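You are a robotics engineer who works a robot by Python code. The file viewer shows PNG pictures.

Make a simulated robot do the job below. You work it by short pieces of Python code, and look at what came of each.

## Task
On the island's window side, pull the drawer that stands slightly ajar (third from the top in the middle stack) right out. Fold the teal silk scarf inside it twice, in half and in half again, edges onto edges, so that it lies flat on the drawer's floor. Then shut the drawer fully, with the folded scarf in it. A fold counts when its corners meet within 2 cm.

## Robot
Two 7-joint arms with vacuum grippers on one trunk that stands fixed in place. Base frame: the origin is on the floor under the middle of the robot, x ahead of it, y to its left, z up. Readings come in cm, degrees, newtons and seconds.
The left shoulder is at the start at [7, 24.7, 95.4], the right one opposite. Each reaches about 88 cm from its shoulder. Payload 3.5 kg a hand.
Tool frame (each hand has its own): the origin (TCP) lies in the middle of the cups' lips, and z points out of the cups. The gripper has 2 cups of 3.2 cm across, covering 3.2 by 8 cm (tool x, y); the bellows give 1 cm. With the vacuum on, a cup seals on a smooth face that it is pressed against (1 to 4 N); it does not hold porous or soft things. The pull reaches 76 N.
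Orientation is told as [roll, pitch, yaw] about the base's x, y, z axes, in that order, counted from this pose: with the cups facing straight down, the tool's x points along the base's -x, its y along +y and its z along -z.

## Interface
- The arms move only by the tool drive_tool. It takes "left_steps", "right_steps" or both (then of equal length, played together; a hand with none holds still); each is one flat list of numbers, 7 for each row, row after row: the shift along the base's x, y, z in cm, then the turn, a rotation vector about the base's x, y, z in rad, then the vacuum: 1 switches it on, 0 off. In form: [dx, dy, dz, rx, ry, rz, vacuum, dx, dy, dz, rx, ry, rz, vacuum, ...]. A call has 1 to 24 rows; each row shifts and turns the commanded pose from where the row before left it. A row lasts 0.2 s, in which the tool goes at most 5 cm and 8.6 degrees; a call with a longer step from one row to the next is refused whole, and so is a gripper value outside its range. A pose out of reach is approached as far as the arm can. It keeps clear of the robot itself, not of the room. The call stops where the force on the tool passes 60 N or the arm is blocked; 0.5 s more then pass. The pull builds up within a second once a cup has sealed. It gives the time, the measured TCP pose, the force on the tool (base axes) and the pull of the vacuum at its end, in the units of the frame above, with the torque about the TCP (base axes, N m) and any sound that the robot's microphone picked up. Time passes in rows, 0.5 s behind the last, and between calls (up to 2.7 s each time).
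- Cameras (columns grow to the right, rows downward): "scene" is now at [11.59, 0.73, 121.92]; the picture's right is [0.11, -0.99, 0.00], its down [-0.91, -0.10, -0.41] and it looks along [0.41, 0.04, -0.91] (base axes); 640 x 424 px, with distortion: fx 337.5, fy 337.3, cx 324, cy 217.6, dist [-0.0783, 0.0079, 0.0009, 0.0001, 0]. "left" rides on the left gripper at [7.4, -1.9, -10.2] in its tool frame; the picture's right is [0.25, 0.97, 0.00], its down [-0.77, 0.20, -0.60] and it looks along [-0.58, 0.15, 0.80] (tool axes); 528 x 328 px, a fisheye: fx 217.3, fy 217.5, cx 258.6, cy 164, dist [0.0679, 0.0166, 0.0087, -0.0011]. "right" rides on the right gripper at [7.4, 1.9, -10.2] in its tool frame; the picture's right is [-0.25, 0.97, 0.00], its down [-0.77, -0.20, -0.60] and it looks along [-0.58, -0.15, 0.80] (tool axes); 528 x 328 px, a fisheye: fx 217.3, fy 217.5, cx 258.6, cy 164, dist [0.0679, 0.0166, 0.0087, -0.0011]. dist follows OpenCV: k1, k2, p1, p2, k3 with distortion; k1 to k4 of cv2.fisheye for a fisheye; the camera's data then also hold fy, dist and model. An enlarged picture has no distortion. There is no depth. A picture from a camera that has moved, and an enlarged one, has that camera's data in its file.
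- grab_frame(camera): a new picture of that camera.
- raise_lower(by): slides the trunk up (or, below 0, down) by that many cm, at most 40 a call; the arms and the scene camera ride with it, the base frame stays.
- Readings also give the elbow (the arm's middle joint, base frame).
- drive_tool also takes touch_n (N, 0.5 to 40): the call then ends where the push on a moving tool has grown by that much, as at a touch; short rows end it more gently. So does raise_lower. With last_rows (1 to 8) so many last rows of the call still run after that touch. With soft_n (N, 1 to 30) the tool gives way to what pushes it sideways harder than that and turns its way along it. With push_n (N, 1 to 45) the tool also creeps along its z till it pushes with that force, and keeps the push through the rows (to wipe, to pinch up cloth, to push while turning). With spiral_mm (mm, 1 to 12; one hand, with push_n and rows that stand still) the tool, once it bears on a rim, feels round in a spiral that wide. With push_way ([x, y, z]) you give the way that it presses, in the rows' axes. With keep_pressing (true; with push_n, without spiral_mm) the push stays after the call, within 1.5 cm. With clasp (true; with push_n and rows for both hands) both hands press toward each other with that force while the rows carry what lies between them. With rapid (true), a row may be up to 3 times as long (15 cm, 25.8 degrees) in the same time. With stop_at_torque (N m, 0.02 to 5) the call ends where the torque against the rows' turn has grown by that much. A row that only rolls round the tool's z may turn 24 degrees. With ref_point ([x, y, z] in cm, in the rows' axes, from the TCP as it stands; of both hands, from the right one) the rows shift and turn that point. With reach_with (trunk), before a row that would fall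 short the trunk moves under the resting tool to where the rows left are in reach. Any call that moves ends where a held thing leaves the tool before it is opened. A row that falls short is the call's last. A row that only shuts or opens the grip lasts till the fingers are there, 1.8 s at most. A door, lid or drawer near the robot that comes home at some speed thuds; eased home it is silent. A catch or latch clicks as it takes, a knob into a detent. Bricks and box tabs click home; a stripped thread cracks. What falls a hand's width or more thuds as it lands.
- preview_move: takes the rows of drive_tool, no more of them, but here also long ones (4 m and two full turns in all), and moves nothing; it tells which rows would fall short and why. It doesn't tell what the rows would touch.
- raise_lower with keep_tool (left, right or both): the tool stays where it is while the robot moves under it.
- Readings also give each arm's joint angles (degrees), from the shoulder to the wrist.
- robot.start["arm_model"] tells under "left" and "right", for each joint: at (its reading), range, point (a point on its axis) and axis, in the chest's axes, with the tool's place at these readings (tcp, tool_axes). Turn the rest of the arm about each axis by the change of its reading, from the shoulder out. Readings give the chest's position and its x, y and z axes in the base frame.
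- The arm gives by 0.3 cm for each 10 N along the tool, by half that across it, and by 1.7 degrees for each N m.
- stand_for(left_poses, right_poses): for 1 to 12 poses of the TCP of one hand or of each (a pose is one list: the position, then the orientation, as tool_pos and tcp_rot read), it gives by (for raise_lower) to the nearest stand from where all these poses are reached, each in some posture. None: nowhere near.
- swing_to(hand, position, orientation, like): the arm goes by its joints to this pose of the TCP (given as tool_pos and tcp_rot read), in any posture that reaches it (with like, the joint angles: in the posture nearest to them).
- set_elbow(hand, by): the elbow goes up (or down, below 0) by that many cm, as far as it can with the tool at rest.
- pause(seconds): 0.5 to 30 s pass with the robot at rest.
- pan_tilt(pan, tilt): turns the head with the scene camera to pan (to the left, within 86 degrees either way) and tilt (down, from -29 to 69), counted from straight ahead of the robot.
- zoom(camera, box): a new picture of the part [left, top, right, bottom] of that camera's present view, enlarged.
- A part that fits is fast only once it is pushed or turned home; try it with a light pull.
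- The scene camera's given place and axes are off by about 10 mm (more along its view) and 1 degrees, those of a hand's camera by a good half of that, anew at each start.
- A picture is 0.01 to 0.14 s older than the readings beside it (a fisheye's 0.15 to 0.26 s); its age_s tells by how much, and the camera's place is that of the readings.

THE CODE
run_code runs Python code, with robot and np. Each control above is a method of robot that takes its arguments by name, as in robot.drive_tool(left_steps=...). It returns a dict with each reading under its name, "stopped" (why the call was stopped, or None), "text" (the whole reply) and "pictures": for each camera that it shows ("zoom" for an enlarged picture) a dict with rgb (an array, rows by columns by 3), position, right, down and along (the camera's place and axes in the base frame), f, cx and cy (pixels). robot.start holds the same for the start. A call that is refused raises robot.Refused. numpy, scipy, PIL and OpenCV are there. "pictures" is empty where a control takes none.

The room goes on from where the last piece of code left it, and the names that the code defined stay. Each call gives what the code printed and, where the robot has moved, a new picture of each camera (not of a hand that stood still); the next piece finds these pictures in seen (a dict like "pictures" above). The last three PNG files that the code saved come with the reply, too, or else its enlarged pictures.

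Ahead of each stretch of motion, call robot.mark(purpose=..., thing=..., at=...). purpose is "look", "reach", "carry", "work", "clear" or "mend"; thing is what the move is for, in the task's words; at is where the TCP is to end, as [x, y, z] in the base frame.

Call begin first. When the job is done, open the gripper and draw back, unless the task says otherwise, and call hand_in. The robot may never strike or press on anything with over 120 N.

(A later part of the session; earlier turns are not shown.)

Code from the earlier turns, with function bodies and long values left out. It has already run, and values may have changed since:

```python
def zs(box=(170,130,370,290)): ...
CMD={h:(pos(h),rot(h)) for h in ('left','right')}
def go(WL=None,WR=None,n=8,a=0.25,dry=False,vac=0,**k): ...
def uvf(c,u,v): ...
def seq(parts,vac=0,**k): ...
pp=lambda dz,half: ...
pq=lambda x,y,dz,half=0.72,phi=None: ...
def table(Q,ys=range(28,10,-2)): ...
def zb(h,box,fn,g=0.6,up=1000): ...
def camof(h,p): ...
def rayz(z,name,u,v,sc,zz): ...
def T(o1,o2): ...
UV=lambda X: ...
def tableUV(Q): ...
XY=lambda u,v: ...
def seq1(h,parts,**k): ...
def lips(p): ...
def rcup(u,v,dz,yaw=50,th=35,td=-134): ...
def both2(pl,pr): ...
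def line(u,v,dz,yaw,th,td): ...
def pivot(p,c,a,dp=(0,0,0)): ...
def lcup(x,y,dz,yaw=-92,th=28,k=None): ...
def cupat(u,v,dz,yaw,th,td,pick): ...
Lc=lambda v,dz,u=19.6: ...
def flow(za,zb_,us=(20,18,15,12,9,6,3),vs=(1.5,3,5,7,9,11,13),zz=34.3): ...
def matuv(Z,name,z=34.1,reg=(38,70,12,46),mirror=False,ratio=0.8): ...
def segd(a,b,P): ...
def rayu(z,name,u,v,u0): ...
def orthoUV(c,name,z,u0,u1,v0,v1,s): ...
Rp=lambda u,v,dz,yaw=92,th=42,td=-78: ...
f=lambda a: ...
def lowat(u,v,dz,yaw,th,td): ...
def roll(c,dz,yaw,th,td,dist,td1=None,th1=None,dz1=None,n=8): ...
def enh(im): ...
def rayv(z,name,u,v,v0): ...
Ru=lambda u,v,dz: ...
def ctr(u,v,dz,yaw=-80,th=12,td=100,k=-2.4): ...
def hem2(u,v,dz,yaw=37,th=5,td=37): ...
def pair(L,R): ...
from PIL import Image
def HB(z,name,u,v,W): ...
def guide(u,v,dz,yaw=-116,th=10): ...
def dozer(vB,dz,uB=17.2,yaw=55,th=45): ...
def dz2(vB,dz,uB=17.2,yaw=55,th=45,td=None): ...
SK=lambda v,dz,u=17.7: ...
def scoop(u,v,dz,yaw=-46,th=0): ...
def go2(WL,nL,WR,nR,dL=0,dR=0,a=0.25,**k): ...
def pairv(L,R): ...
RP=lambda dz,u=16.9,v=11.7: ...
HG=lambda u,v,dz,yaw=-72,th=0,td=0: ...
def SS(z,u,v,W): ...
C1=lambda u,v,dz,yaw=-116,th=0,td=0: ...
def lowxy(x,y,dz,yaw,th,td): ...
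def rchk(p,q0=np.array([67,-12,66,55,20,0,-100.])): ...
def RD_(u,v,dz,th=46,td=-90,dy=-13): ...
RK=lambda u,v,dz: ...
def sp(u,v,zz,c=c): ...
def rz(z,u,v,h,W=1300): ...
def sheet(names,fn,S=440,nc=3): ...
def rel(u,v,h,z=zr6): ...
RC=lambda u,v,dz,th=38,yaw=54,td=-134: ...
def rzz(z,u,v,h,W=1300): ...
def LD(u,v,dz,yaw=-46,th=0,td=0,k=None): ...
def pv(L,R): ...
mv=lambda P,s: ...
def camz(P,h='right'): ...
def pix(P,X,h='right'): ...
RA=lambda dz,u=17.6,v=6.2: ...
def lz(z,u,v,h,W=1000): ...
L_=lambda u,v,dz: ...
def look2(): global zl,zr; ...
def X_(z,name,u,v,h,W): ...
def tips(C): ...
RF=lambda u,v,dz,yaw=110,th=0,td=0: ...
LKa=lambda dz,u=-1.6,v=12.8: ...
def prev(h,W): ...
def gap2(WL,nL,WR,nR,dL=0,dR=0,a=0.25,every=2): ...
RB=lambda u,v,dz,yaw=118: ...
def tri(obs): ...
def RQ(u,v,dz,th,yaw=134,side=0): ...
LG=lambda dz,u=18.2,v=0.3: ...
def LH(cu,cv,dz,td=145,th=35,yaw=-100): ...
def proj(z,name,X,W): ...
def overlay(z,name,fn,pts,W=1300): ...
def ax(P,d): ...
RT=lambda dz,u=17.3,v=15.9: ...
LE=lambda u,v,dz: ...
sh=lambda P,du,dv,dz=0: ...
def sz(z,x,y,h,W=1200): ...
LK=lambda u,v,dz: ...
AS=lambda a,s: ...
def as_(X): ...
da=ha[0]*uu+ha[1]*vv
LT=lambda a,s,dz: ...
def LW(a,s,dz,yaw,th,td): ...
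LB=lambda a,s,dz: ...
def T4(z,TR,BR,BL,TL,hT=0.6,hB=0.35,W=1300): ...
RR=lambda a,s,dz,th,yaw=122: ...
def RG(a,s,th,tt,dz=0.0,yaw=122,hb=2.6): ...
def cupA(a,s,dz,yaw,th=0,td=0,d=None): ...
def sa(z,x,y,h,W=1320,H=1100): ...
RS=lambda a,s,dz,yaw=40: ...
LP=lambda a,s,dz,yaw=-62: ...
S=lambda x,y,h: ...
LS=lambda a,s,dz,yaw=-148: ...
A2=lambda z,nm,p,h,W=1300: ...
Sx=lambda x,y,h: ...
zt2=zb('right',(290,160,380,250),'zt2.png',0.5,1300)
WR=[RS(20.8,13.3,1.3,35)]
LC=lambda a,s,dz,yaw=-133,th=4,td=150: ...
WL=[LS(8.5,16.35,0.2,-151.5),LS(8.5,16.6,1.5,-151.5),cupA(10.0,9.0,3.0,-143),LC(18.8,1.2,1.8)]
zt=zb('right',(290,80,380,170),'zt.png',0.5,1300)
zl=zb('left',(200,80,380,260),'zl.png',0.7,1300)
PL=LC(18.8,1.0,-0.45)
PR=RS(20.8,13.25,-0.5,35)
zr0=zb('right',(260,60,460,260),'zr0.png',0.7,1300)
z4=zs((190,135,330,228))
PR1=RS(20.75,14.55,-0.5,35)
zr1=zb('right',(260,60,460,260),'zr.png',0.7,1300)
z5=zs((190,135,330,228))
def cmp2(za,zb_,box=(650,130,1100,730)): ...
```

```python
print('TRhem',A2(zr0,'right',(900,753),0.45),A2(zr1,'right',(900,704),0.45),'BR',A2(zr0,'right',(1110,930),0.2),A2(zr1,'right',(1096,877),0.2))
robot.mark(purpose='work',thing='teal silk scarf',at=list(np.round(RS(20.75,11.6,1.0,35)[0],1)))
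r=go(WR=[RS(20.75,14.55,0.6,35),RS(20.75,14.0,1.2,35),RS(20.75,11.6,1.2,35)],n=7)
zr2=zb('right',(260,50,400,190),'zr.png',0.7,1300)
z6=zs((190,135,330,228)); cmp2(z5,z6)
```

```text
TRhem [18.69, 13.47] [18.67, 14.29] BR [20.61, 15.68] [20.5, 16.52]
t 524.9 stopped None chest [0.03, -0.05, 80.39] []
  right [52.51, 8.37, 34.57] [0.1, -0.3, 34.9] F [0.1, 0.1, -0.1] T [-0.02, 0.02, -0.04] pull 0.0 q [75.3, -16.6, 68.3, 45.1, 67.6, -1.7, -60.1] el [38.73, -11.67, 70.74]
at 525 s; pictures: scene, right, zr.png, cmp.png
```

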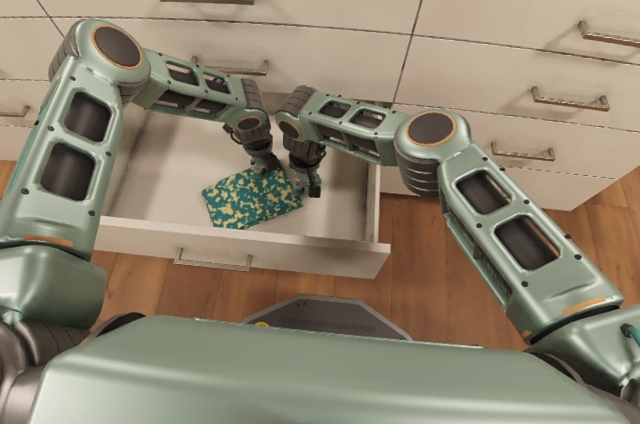

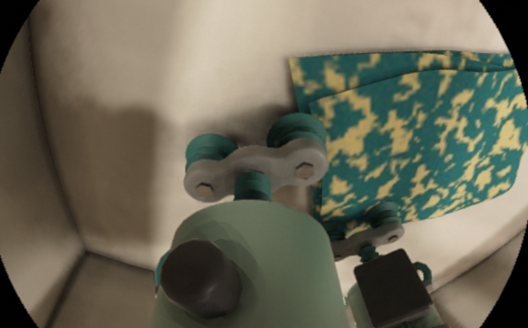

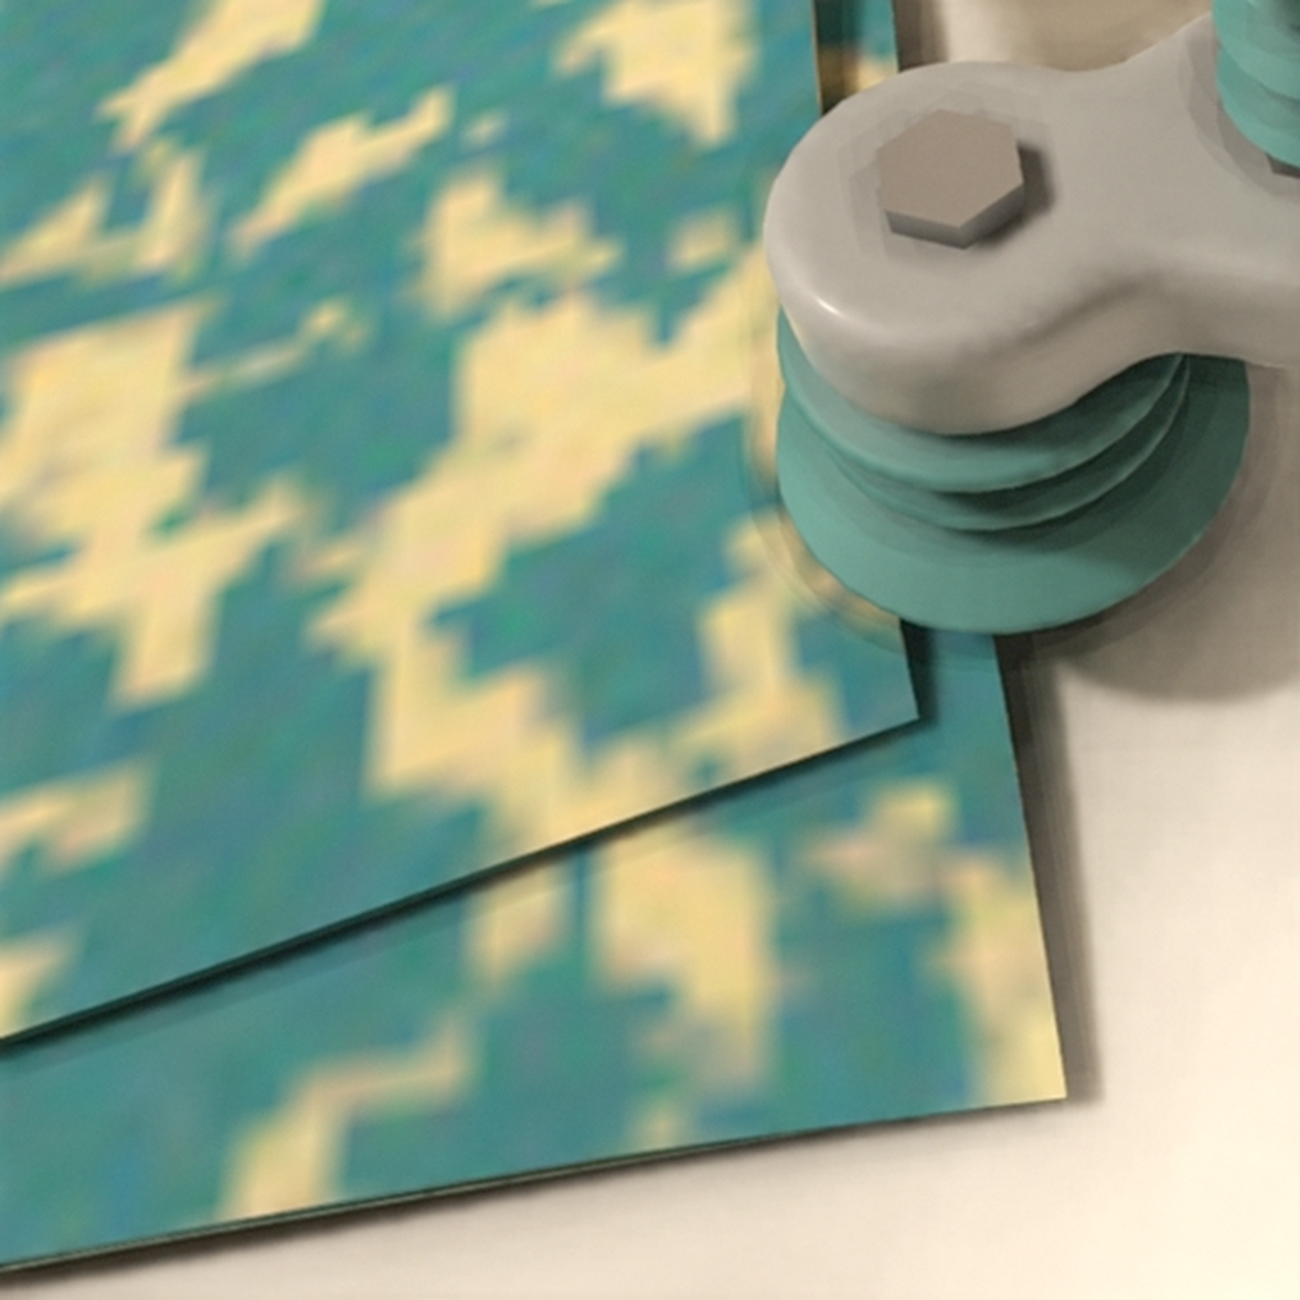

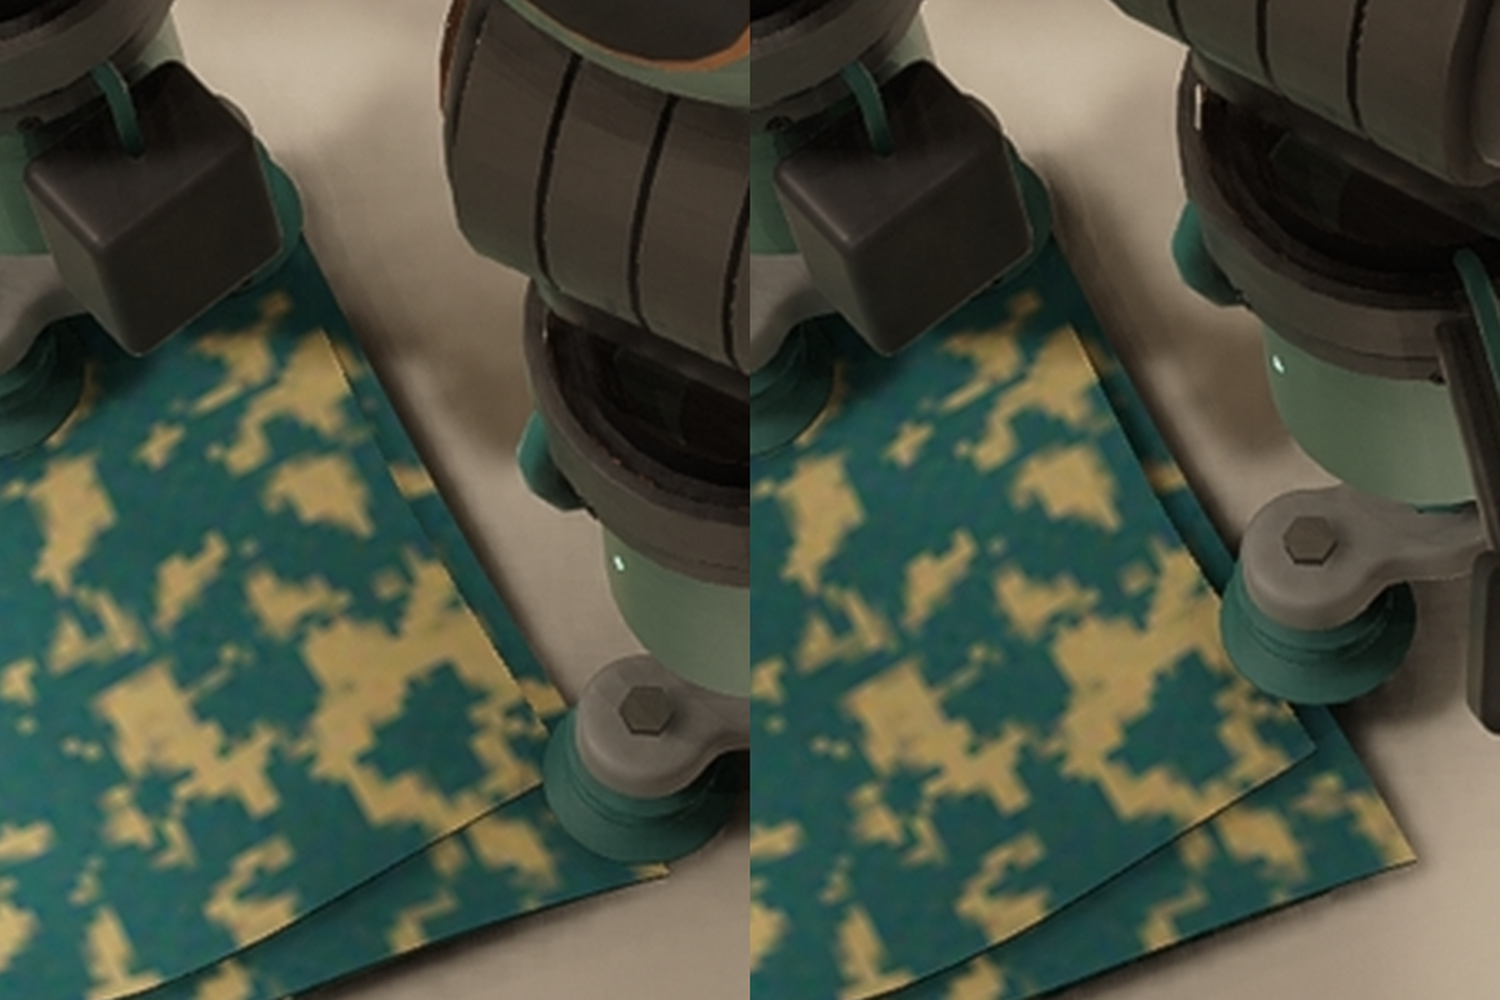

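```python
T4(zr2,(917,718),(1066,1098),None,None,hT=0.5,hB=0.25)
PR=RS(20.8,12.5,-0.95,35); PR1=RS(20.75,14.4,-0.95,35)
print(pv(CMD['left'],PR)[:4])
robot.mark(purpose='work',thing='teal silk scarf',at=list(np.round(PR1[0],1)))
r=go2([LC(18.8,1.0,-0.7)],4,[RS(20.8,12.4,0.7,35),PR],5)
z7=zs((190,135,330,228))
r=go(WR=PR1,n=3)
zr1=zb('right',(260,60,460,260),'zr.png',0.7,1300)
z8=zs((190,135,330,228)); cmp2(z7,z8)
```

```text
{'TR': [19.7, 13.31], 'BR': [20.4, 15.76]}
{'TR-BR': 2.56}
(np.float64(2.6576248315289632), (11, 11), (3.8, 'h2', 14), (7.7, 'front', 9))
t 526.1 stopped None chest [-0.01, -0.05, 80.4] []
  left [57.17, 19.13, 32.87] [3.8, 0.7, -133.0] F [0.6, 0.2, 4.0] T [0.0, 0.07, -0.04] pull 0.0 q [90.7, 14.7, 38.1, 77.0, 35.9, -8.5, -155.4] el [41.98, 31.87, 78.42]
  right [51.8, 7.66, 32.54] [0.0, -0.4, 35.0] F [-0.3, 1.9, 5.8] T [-0.01, 0.01, -0.01] pull 0.0 q [73.4, -15.7, 67.0, 46.0, 65.6, -0.5, -59.8] el [38.73, -12.18, 69.77]
t 527.1 stopped None chest [-0.07, -0.01, 80.52] []
  right [50.33, 6.76, 32.53] [-0.1, -0.4, 34.8] F [2.0, -0.2, 5.8] T [0.01, 0.06, -0.04] pull 0.1 q [72.7, -11.7, 70.6, 53.5, 67.1, 4.8, -57.7] el [39.2, -14.4, 69.26]
at 527 s; pictures: scene, right, zr.png, cmp.png
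```

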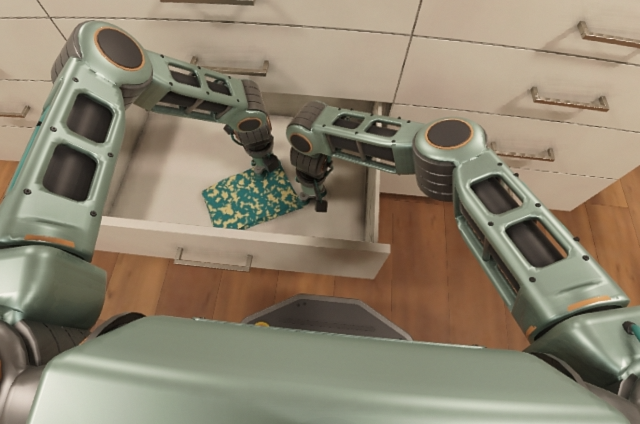

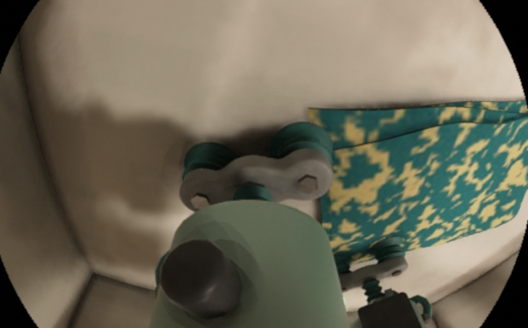

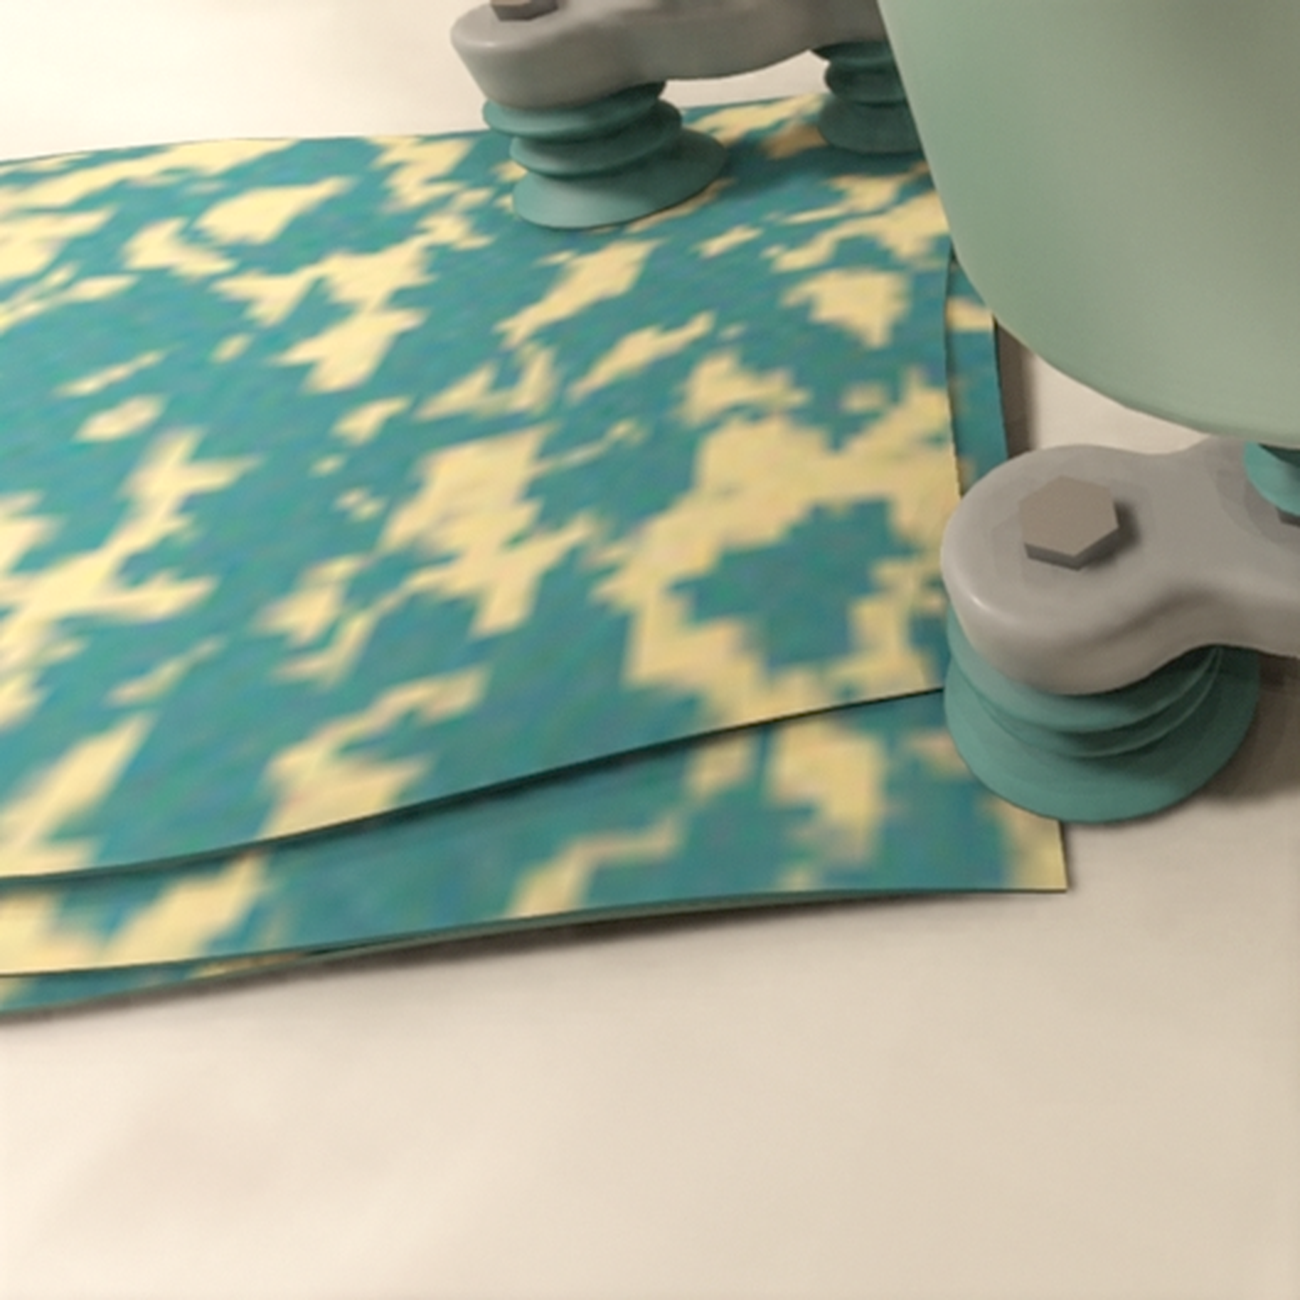

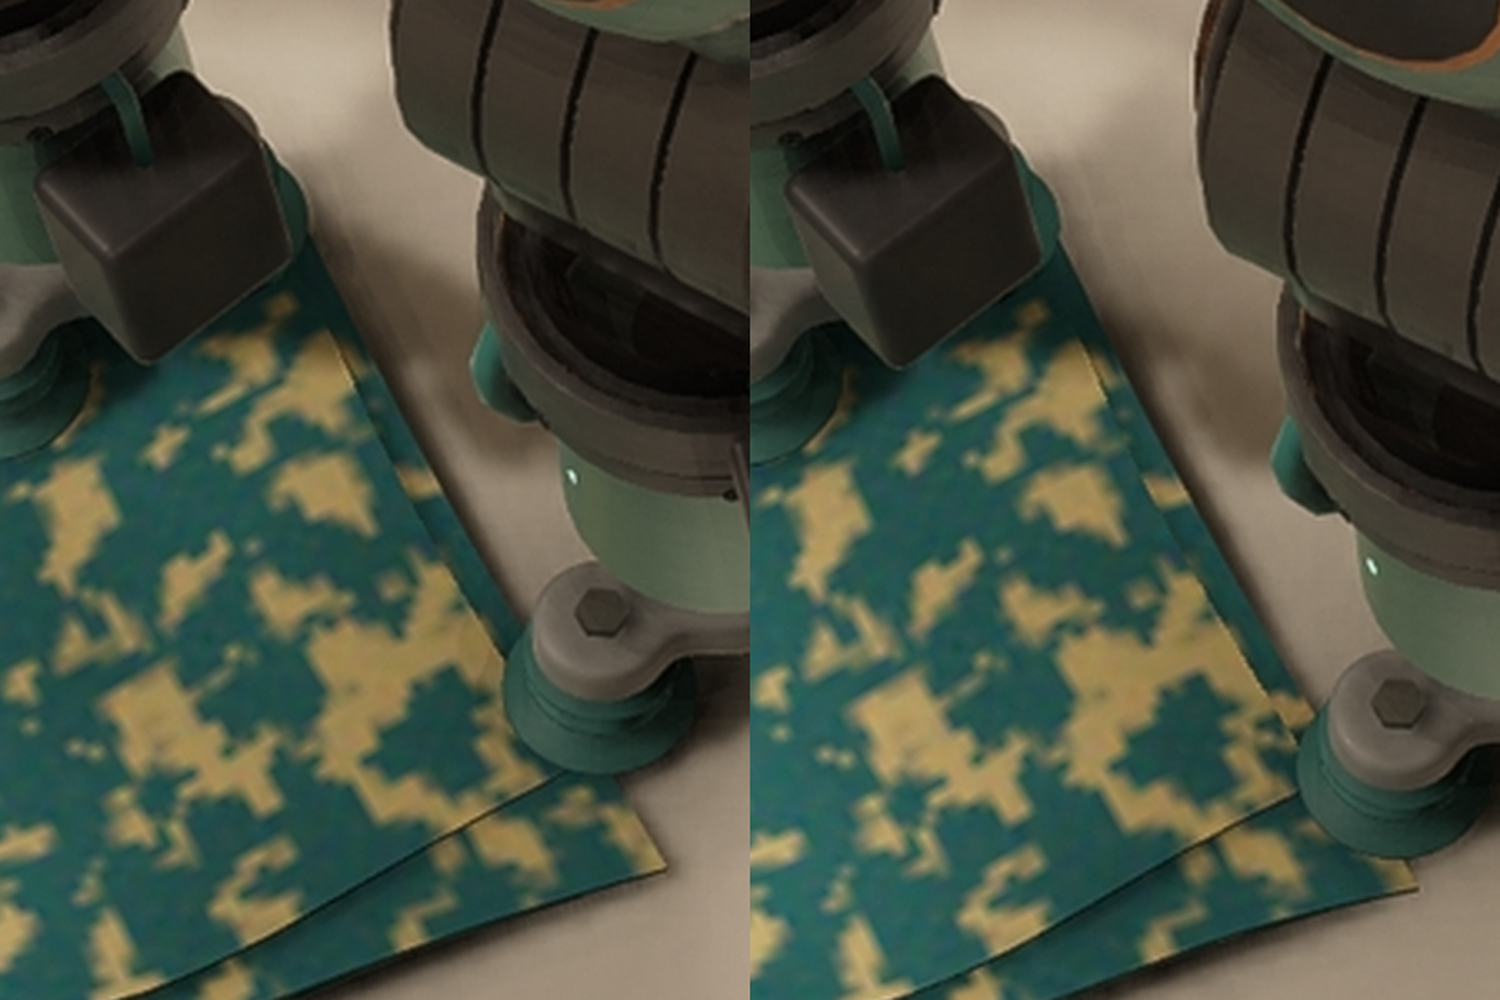

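```python
robot.mark(purpose='clear',thing='teal silk scarf',at=[float(v) for v in RS(22.3,15.6,1.2,35)[0]])
r=go(None,[RS(20.75,14.4,0.0,35),RS(20.8,14.45,0.7,35),RS(22.3,15.6,1.2,35)],n=9)
z=zb('right',(290,80,380,170),'a.png',0.6,1300)
z2=zb('right',(230,40,460,270),'b.png',0.6,1300)
```

```text
t 529.2 stopped None chest [-0.05, -0.02, 80.52] []
  right [50.12, 4.76, 34.66] [0.0, -0.4, 34.8] F [0.2, 0.3, 0.0] T [0.03, -0.01, 0.0] pull 0.0 q [75.2, -6.9, 72.1, 62.5, 68.8, 6.0, -54.4] el [40.69, -17.46, 70.86]
at 529 s; pictures: scene, right, a.png, b.png
```

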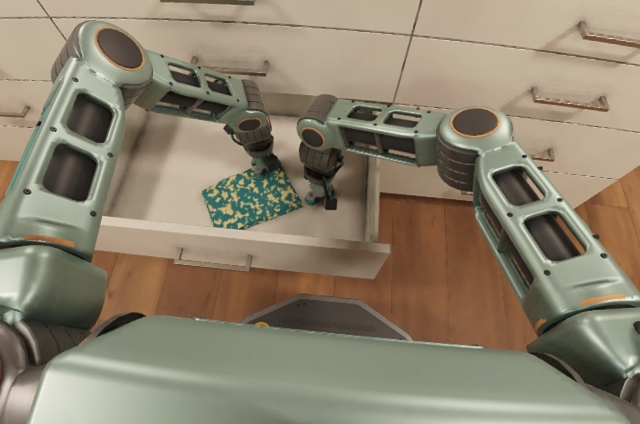

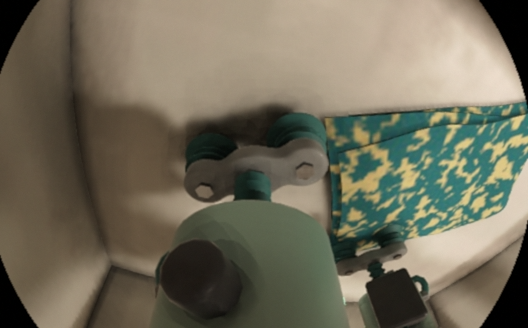

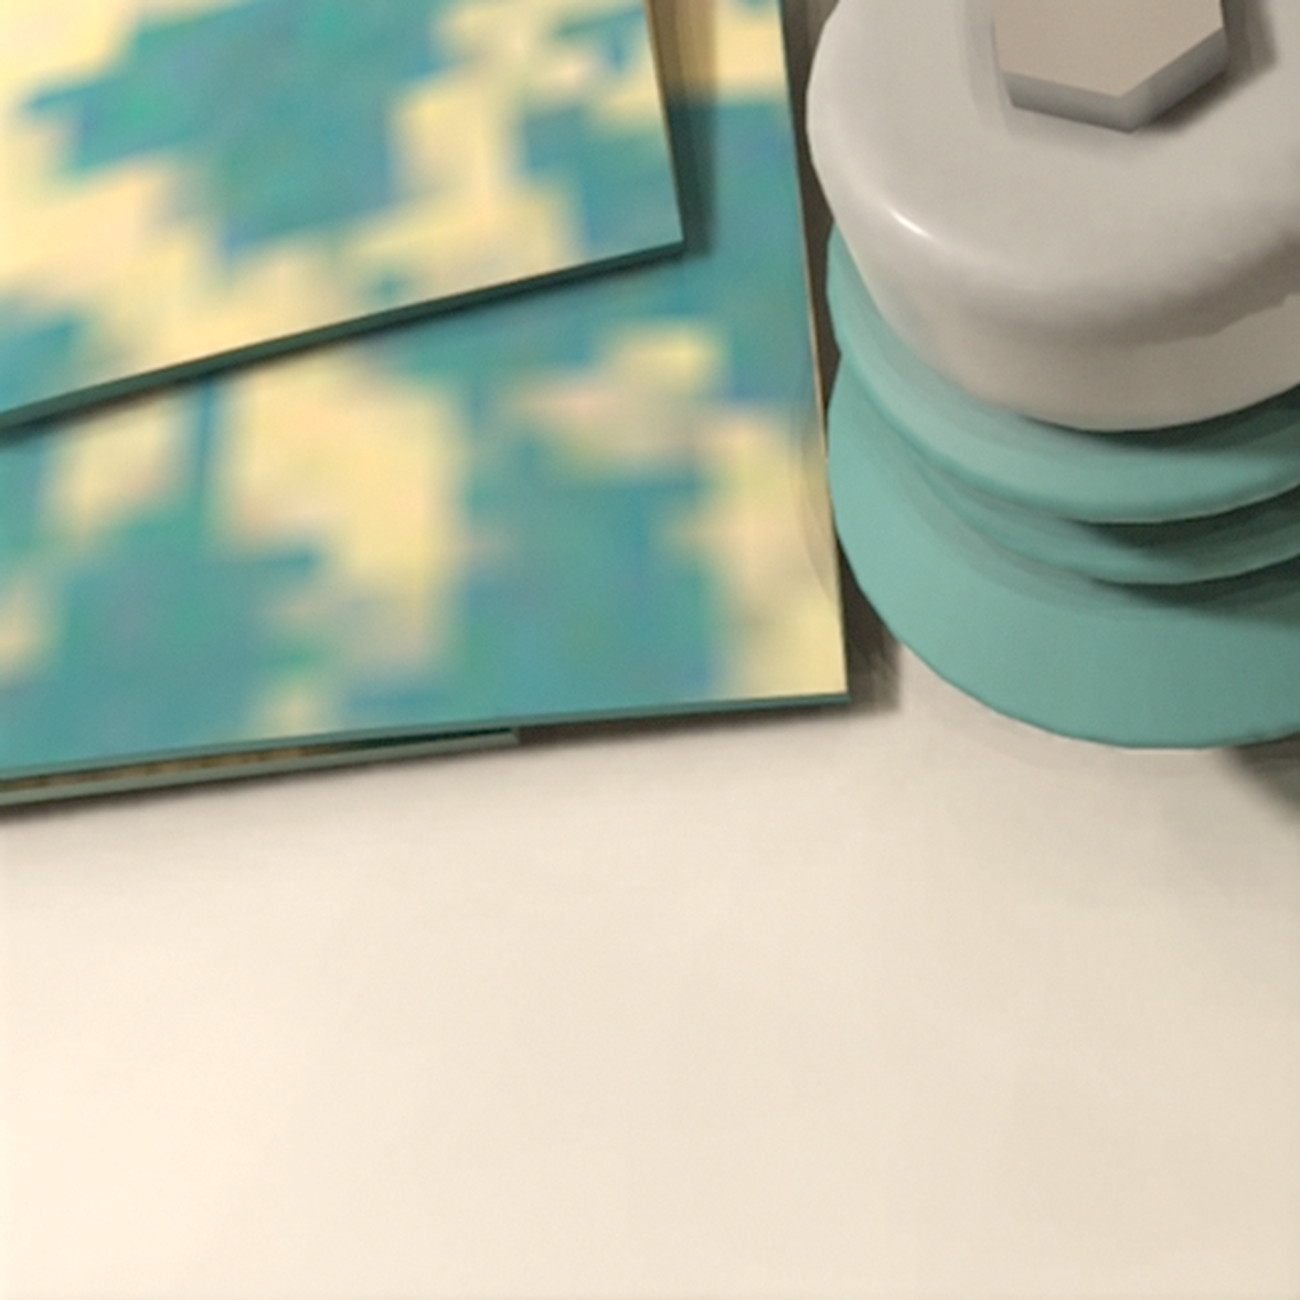

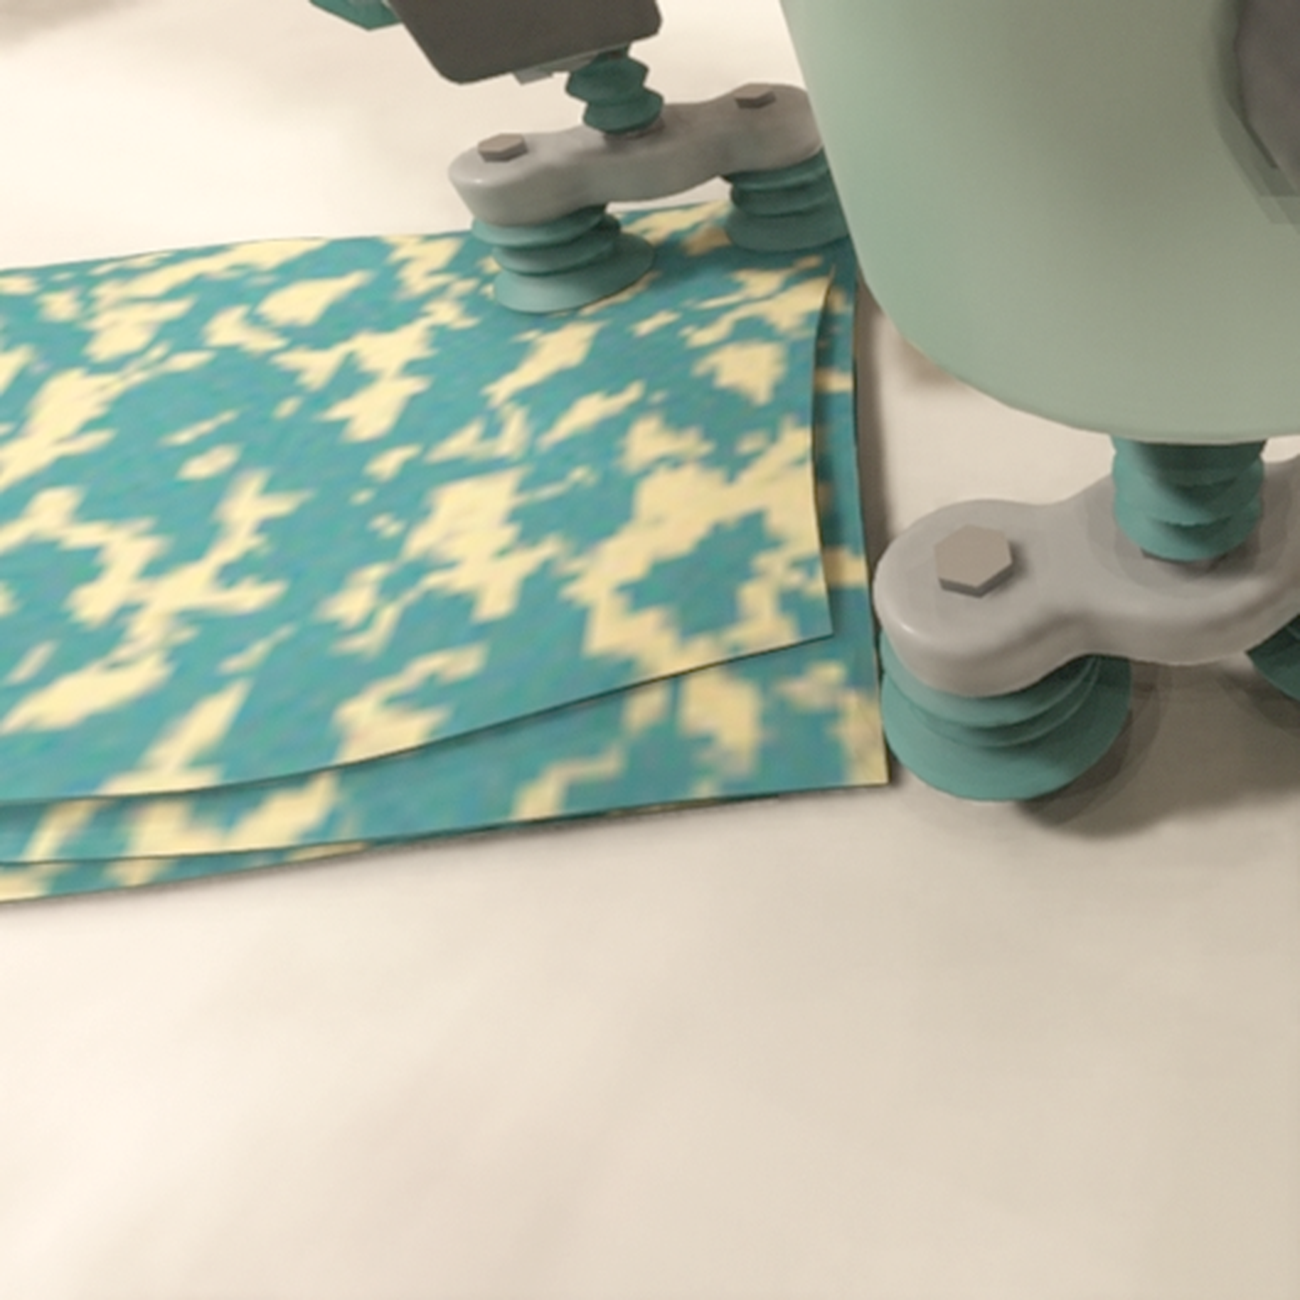

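```python
C=T4(z,(685,243),(848,695),(518,736),None)
for p in [(832,633),(600,700),(400,760),(200,795),(0,800)]: print('TRhem',A2(z2,'right',p,0.6))
for p in [(888,782),(600,812),(400,840),(200,860),(0,862)]: print('BRhem',A2(z2,'right',p,0.35))
for p in [(718,800),(400,846),(200,876),(0,900)]: print('BLhem',A2(z2,'right',p,0.12))
for p in [(815,500),(813,400),(832,280)]: print('TRside',A2(z2,'right',p,0.6))
for p in [(865,520),(855,400),(853,280)]: print('BRside',A2(z2,'right',p,0.35))
```

```text
{'TR': [20.11, 13.82], 'BR': [20.79, 16.22], 'BL': [19.3, 16.0]}
{'TR-BR': 2.51, 'TR-BL': 2.38, 'BR-BL': 1.52}
TRhem [20.1, 13.79]
TRhem [16.98, 14.28]
TRhem [14.55, 14.69]
TRhem [12.16, 14.7]
TRhem [9.64, 14.24]
BRhem [20.81, 16.21]
BRhem [17.13, 15.86]
BRhem [14.69, 15.74]
BRhem [12.29, 15.5]
BRhem [9.81, 15.01]
BLhem [18.52, 15.88]
BLhem [14.53, 15.69]
BLhem [12.14, 15.6]
BLhem [9.81, 15.42]
TRside [19.76, 11.02]
TRside [19.64, 8.47]
TRside [19.89, 4.7]
BRside [20.5, 11.4]
BRside [20.31, 8.32]
BRside [20.24, 4.38]
at 529 s; pictures: none, as the robot has not moved
```

```python
for p in [(0,270),(200,248),(400,235),(640,208),(720,203)]: print('crest',A2(z2,'right',p,0.3))
z3=zb('right',(330,70,528,268),'a.png',0.6,1300)
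z4=zb('left',(100,40,430,328),'b.png',0.6,1300)
zz=zs((190,135,330,228)); Image.fromarray(zz['rgb']).resize((1280,844),Image.LANCZOS).save('c.png')
import os,glob
fs=sorted(glob.glob('*.png'),key=os.path.getmtime); print(fs)
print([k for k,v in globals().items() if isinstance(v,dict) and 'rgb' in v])
```

```text
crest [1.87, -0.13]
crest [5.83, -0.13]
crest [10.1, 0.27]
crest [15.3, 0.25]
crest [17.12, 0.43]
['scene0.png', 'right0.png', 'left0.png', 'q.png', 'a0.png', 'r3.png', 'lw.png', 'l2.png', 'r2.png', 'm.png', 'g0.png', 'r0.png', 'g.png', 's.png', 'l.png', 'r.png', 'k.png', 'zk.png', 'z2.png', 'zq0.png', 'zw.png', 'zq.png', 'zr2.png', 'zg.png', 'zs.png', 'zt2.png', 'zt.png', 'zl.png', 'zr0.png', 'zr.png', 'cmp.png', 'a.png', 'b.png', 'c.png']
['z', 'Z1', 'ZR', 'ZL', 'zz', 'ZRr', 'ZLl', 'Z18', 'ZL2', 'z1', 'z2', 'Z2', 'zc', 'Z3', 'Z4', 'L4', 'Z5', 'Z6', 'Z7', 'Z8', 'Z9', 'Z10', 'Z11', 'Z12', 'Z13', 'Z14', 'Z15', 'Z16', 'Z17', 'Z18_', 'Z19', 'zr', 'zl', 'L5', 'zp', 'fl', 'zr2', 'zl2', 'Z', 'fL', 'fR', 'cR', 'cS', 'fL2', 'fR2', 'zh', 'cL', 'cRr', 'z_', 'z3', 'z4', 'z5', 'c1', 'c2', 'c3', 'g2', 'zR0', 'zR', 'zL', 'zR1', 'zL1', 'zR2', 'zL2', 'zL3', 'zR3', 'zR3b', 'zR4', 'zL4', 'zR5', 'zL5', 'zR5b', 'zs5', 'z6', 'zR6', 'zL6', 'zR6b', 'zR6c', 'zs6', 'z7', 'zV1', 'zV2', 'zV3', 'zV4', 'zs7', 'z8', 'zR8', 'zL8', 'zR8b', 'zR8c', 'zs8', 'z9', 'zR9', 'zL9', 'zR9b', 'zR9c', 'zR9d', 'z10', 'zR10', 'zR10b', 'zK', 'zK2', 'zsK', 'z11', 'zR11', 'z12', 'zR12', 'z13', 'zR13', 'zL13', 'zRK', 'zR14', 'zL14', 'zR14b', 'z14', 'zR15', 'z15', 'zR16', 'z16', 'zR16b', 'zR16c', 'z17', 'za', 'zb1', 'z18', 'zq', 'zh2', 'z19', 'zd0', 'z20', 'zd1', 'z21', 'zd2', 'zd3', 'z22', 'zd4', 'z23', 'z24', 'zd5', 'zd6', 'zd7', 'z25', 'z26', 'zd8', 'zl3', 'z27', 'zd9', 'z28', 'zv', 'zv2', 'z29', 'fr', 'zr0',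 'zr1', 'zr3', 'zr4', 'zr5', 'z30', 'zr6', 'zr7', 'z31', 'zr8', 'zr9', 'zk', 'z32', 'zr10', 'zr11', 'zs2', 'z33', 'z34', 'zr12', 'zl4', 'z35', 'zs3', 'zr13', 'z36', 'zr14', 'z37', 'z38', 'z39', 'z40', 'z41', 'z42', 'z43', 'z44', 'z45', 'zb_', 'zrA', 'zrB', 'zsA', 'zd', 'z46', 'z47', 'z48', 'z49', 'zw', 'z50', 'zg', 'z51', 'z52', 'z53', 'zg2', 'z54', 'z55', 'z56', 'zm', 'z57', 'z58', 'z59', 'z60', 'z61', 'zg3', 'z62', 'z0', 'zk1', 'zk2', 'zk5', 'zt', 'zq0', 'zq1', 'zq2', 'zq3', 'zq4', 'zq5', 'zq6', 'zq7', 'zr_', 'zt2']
at 529 s; pictures: a.png, b.png, c.png
```

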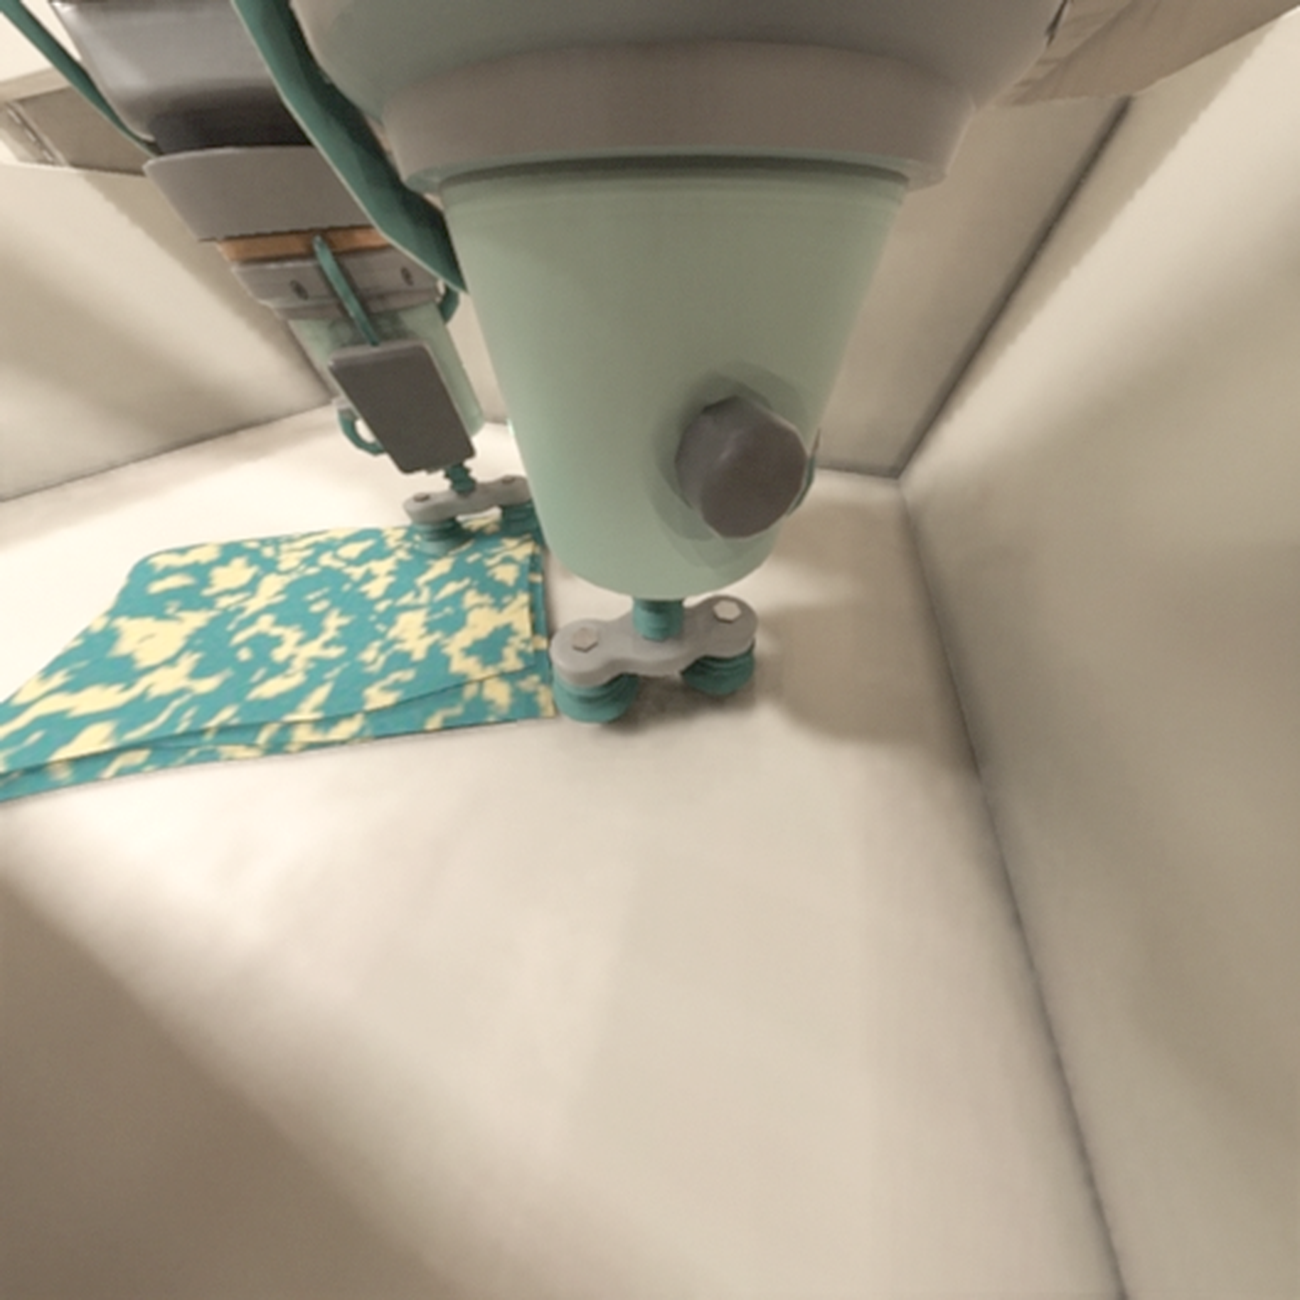

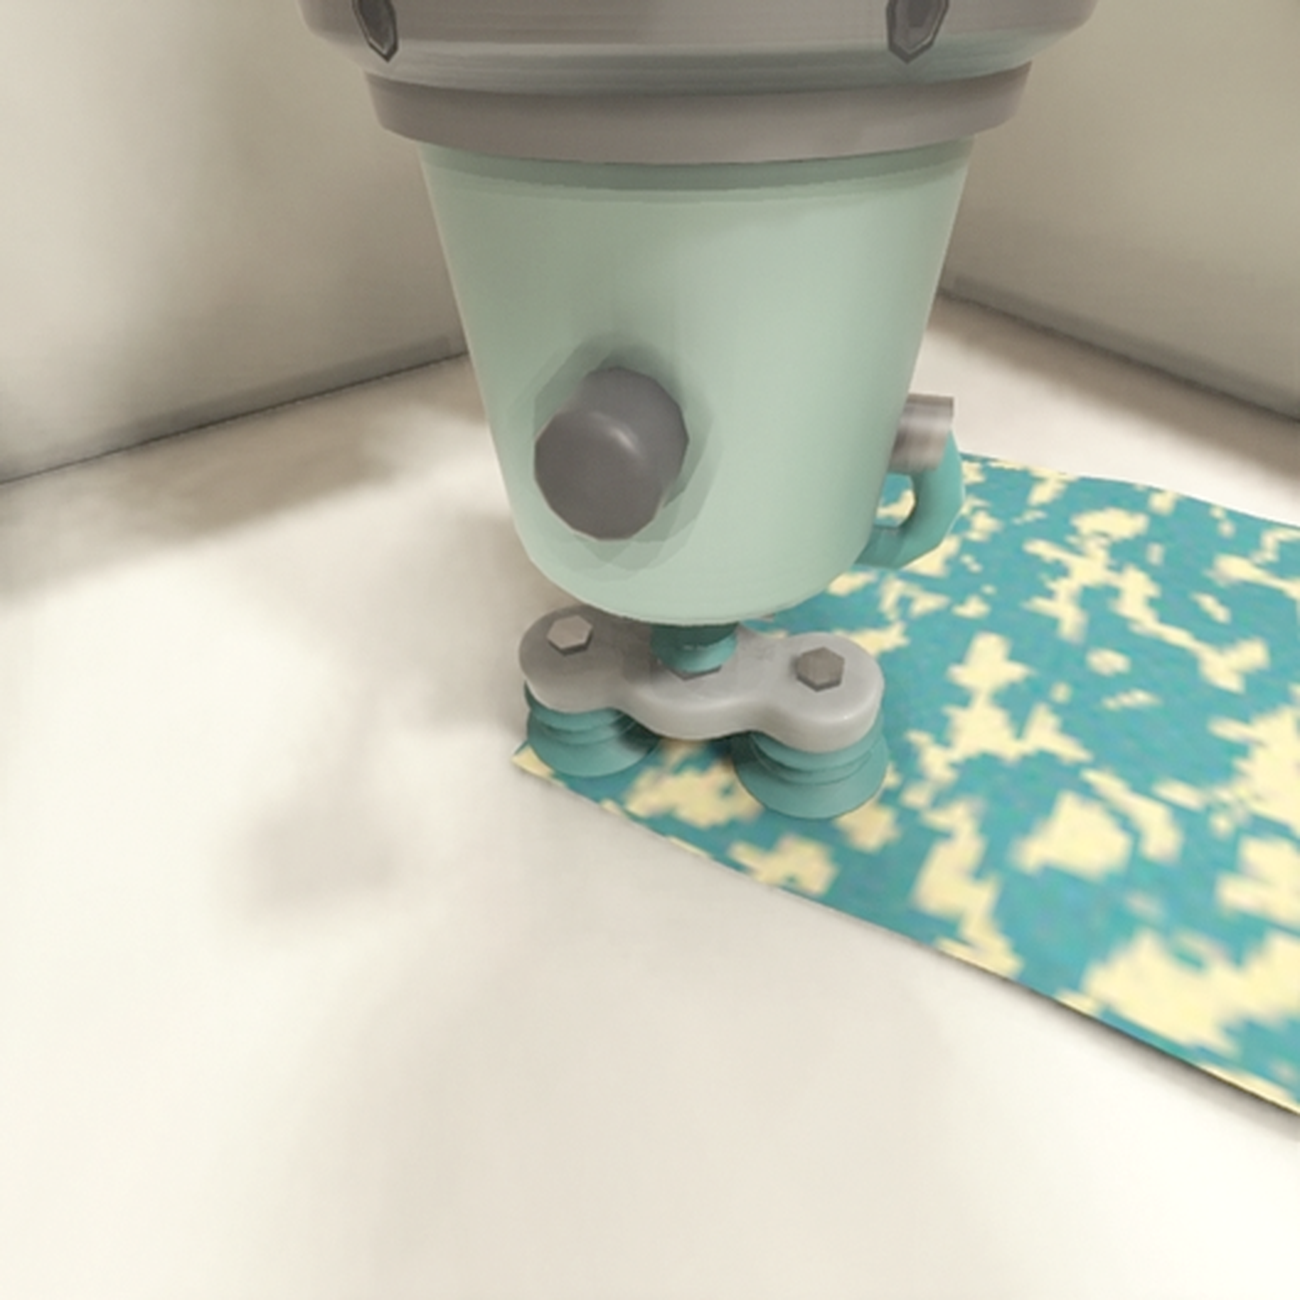

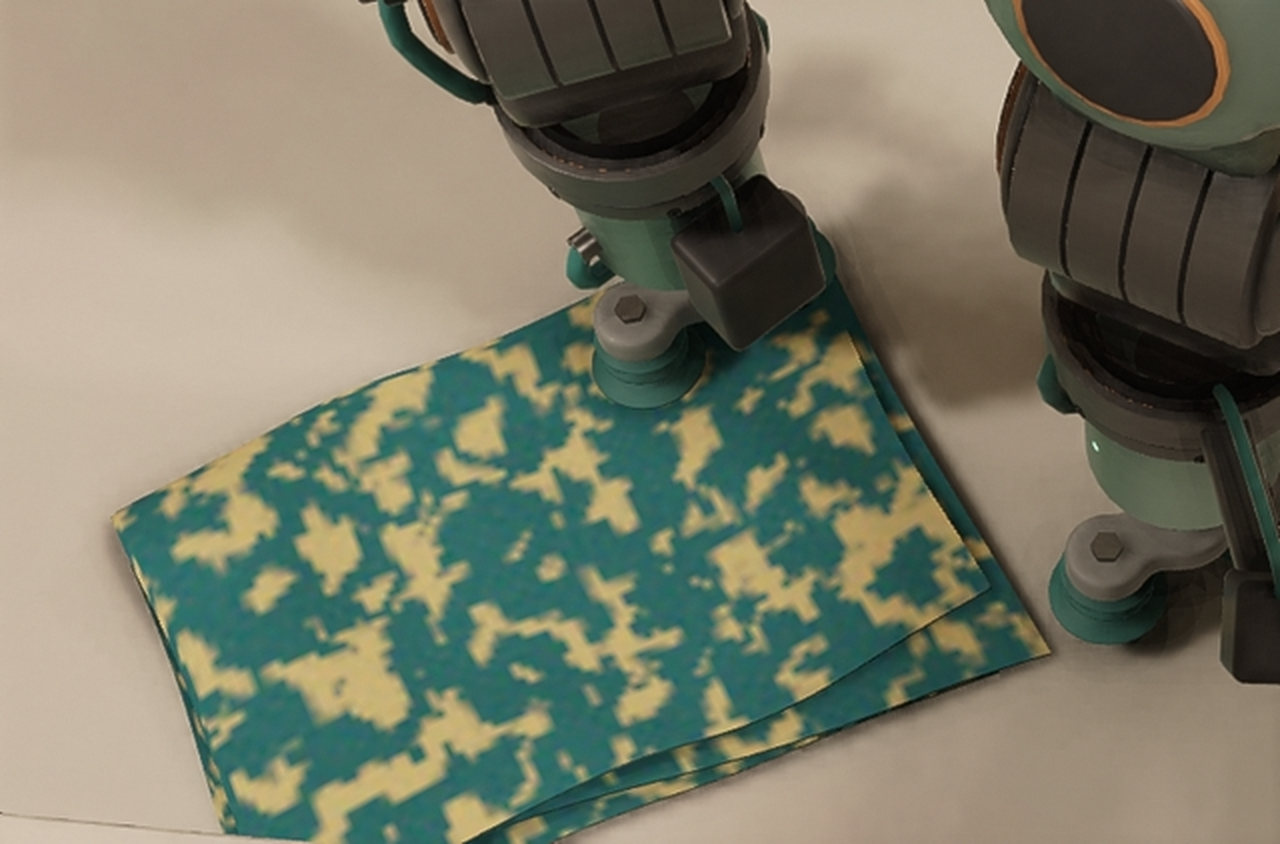

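```python
ims=[]
for k in ['Z1','Z2','Z3','Z4','Z5','Z6','zc','ZR','ZL']:
    a=globals()[k]; print(k,a['rgb'].shape,np.round(a['position'],1)); im=Image.fromarray(a['rgb']); im.thumbnail((430,430)); ims.append(im)
W=Image.new('RGB',(1300,1300))
for i,im in enumerate(ims): W.paste(im,((i%3)*433,(i//3)*433))
W.save('a.png')
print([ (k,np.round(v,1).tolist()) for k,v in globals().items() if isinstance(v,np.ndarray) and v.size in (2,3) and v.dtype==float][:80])
```

```text
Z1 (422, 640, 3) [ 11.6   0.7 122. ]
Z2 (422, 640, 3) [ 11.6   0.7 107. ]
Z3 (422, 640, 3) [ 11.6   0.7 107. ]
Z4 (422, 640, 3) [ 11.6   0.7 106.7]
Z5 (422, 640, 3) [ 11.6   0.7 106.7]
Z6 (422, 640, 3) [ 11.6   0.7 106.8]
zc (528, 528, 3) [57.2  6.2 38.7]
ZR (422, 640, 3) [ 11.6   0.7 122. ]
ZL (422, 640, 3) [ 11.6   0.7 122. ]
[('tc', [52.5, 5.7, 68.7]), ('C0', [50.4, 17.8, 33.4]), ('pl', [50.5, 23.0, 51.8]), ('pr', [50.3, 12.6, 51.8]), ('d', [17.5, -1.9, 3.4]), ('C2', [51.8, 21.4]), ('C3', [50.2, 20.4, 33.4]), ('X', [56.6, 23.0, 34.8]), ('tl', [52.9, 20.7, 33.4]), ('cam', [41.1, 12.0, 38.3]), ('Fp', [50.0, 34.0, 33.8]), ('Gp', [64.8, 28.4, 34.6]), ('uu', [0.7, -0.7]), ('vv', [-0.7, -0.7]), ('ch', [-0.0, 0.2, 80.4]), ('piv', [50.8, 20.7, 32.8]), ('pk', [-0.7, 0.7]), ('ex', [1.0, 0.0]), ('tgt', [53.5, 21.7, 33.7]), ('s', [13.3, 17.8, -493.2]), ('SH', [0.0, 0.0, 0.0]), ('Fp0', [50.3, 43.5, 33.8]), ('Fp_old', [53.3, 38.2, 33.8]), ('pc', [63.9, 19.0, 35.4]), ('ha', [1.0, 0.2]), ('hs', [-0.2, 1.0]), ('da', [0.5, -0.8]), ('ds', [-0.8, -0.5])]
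at 529 s; pictures: a.png
```

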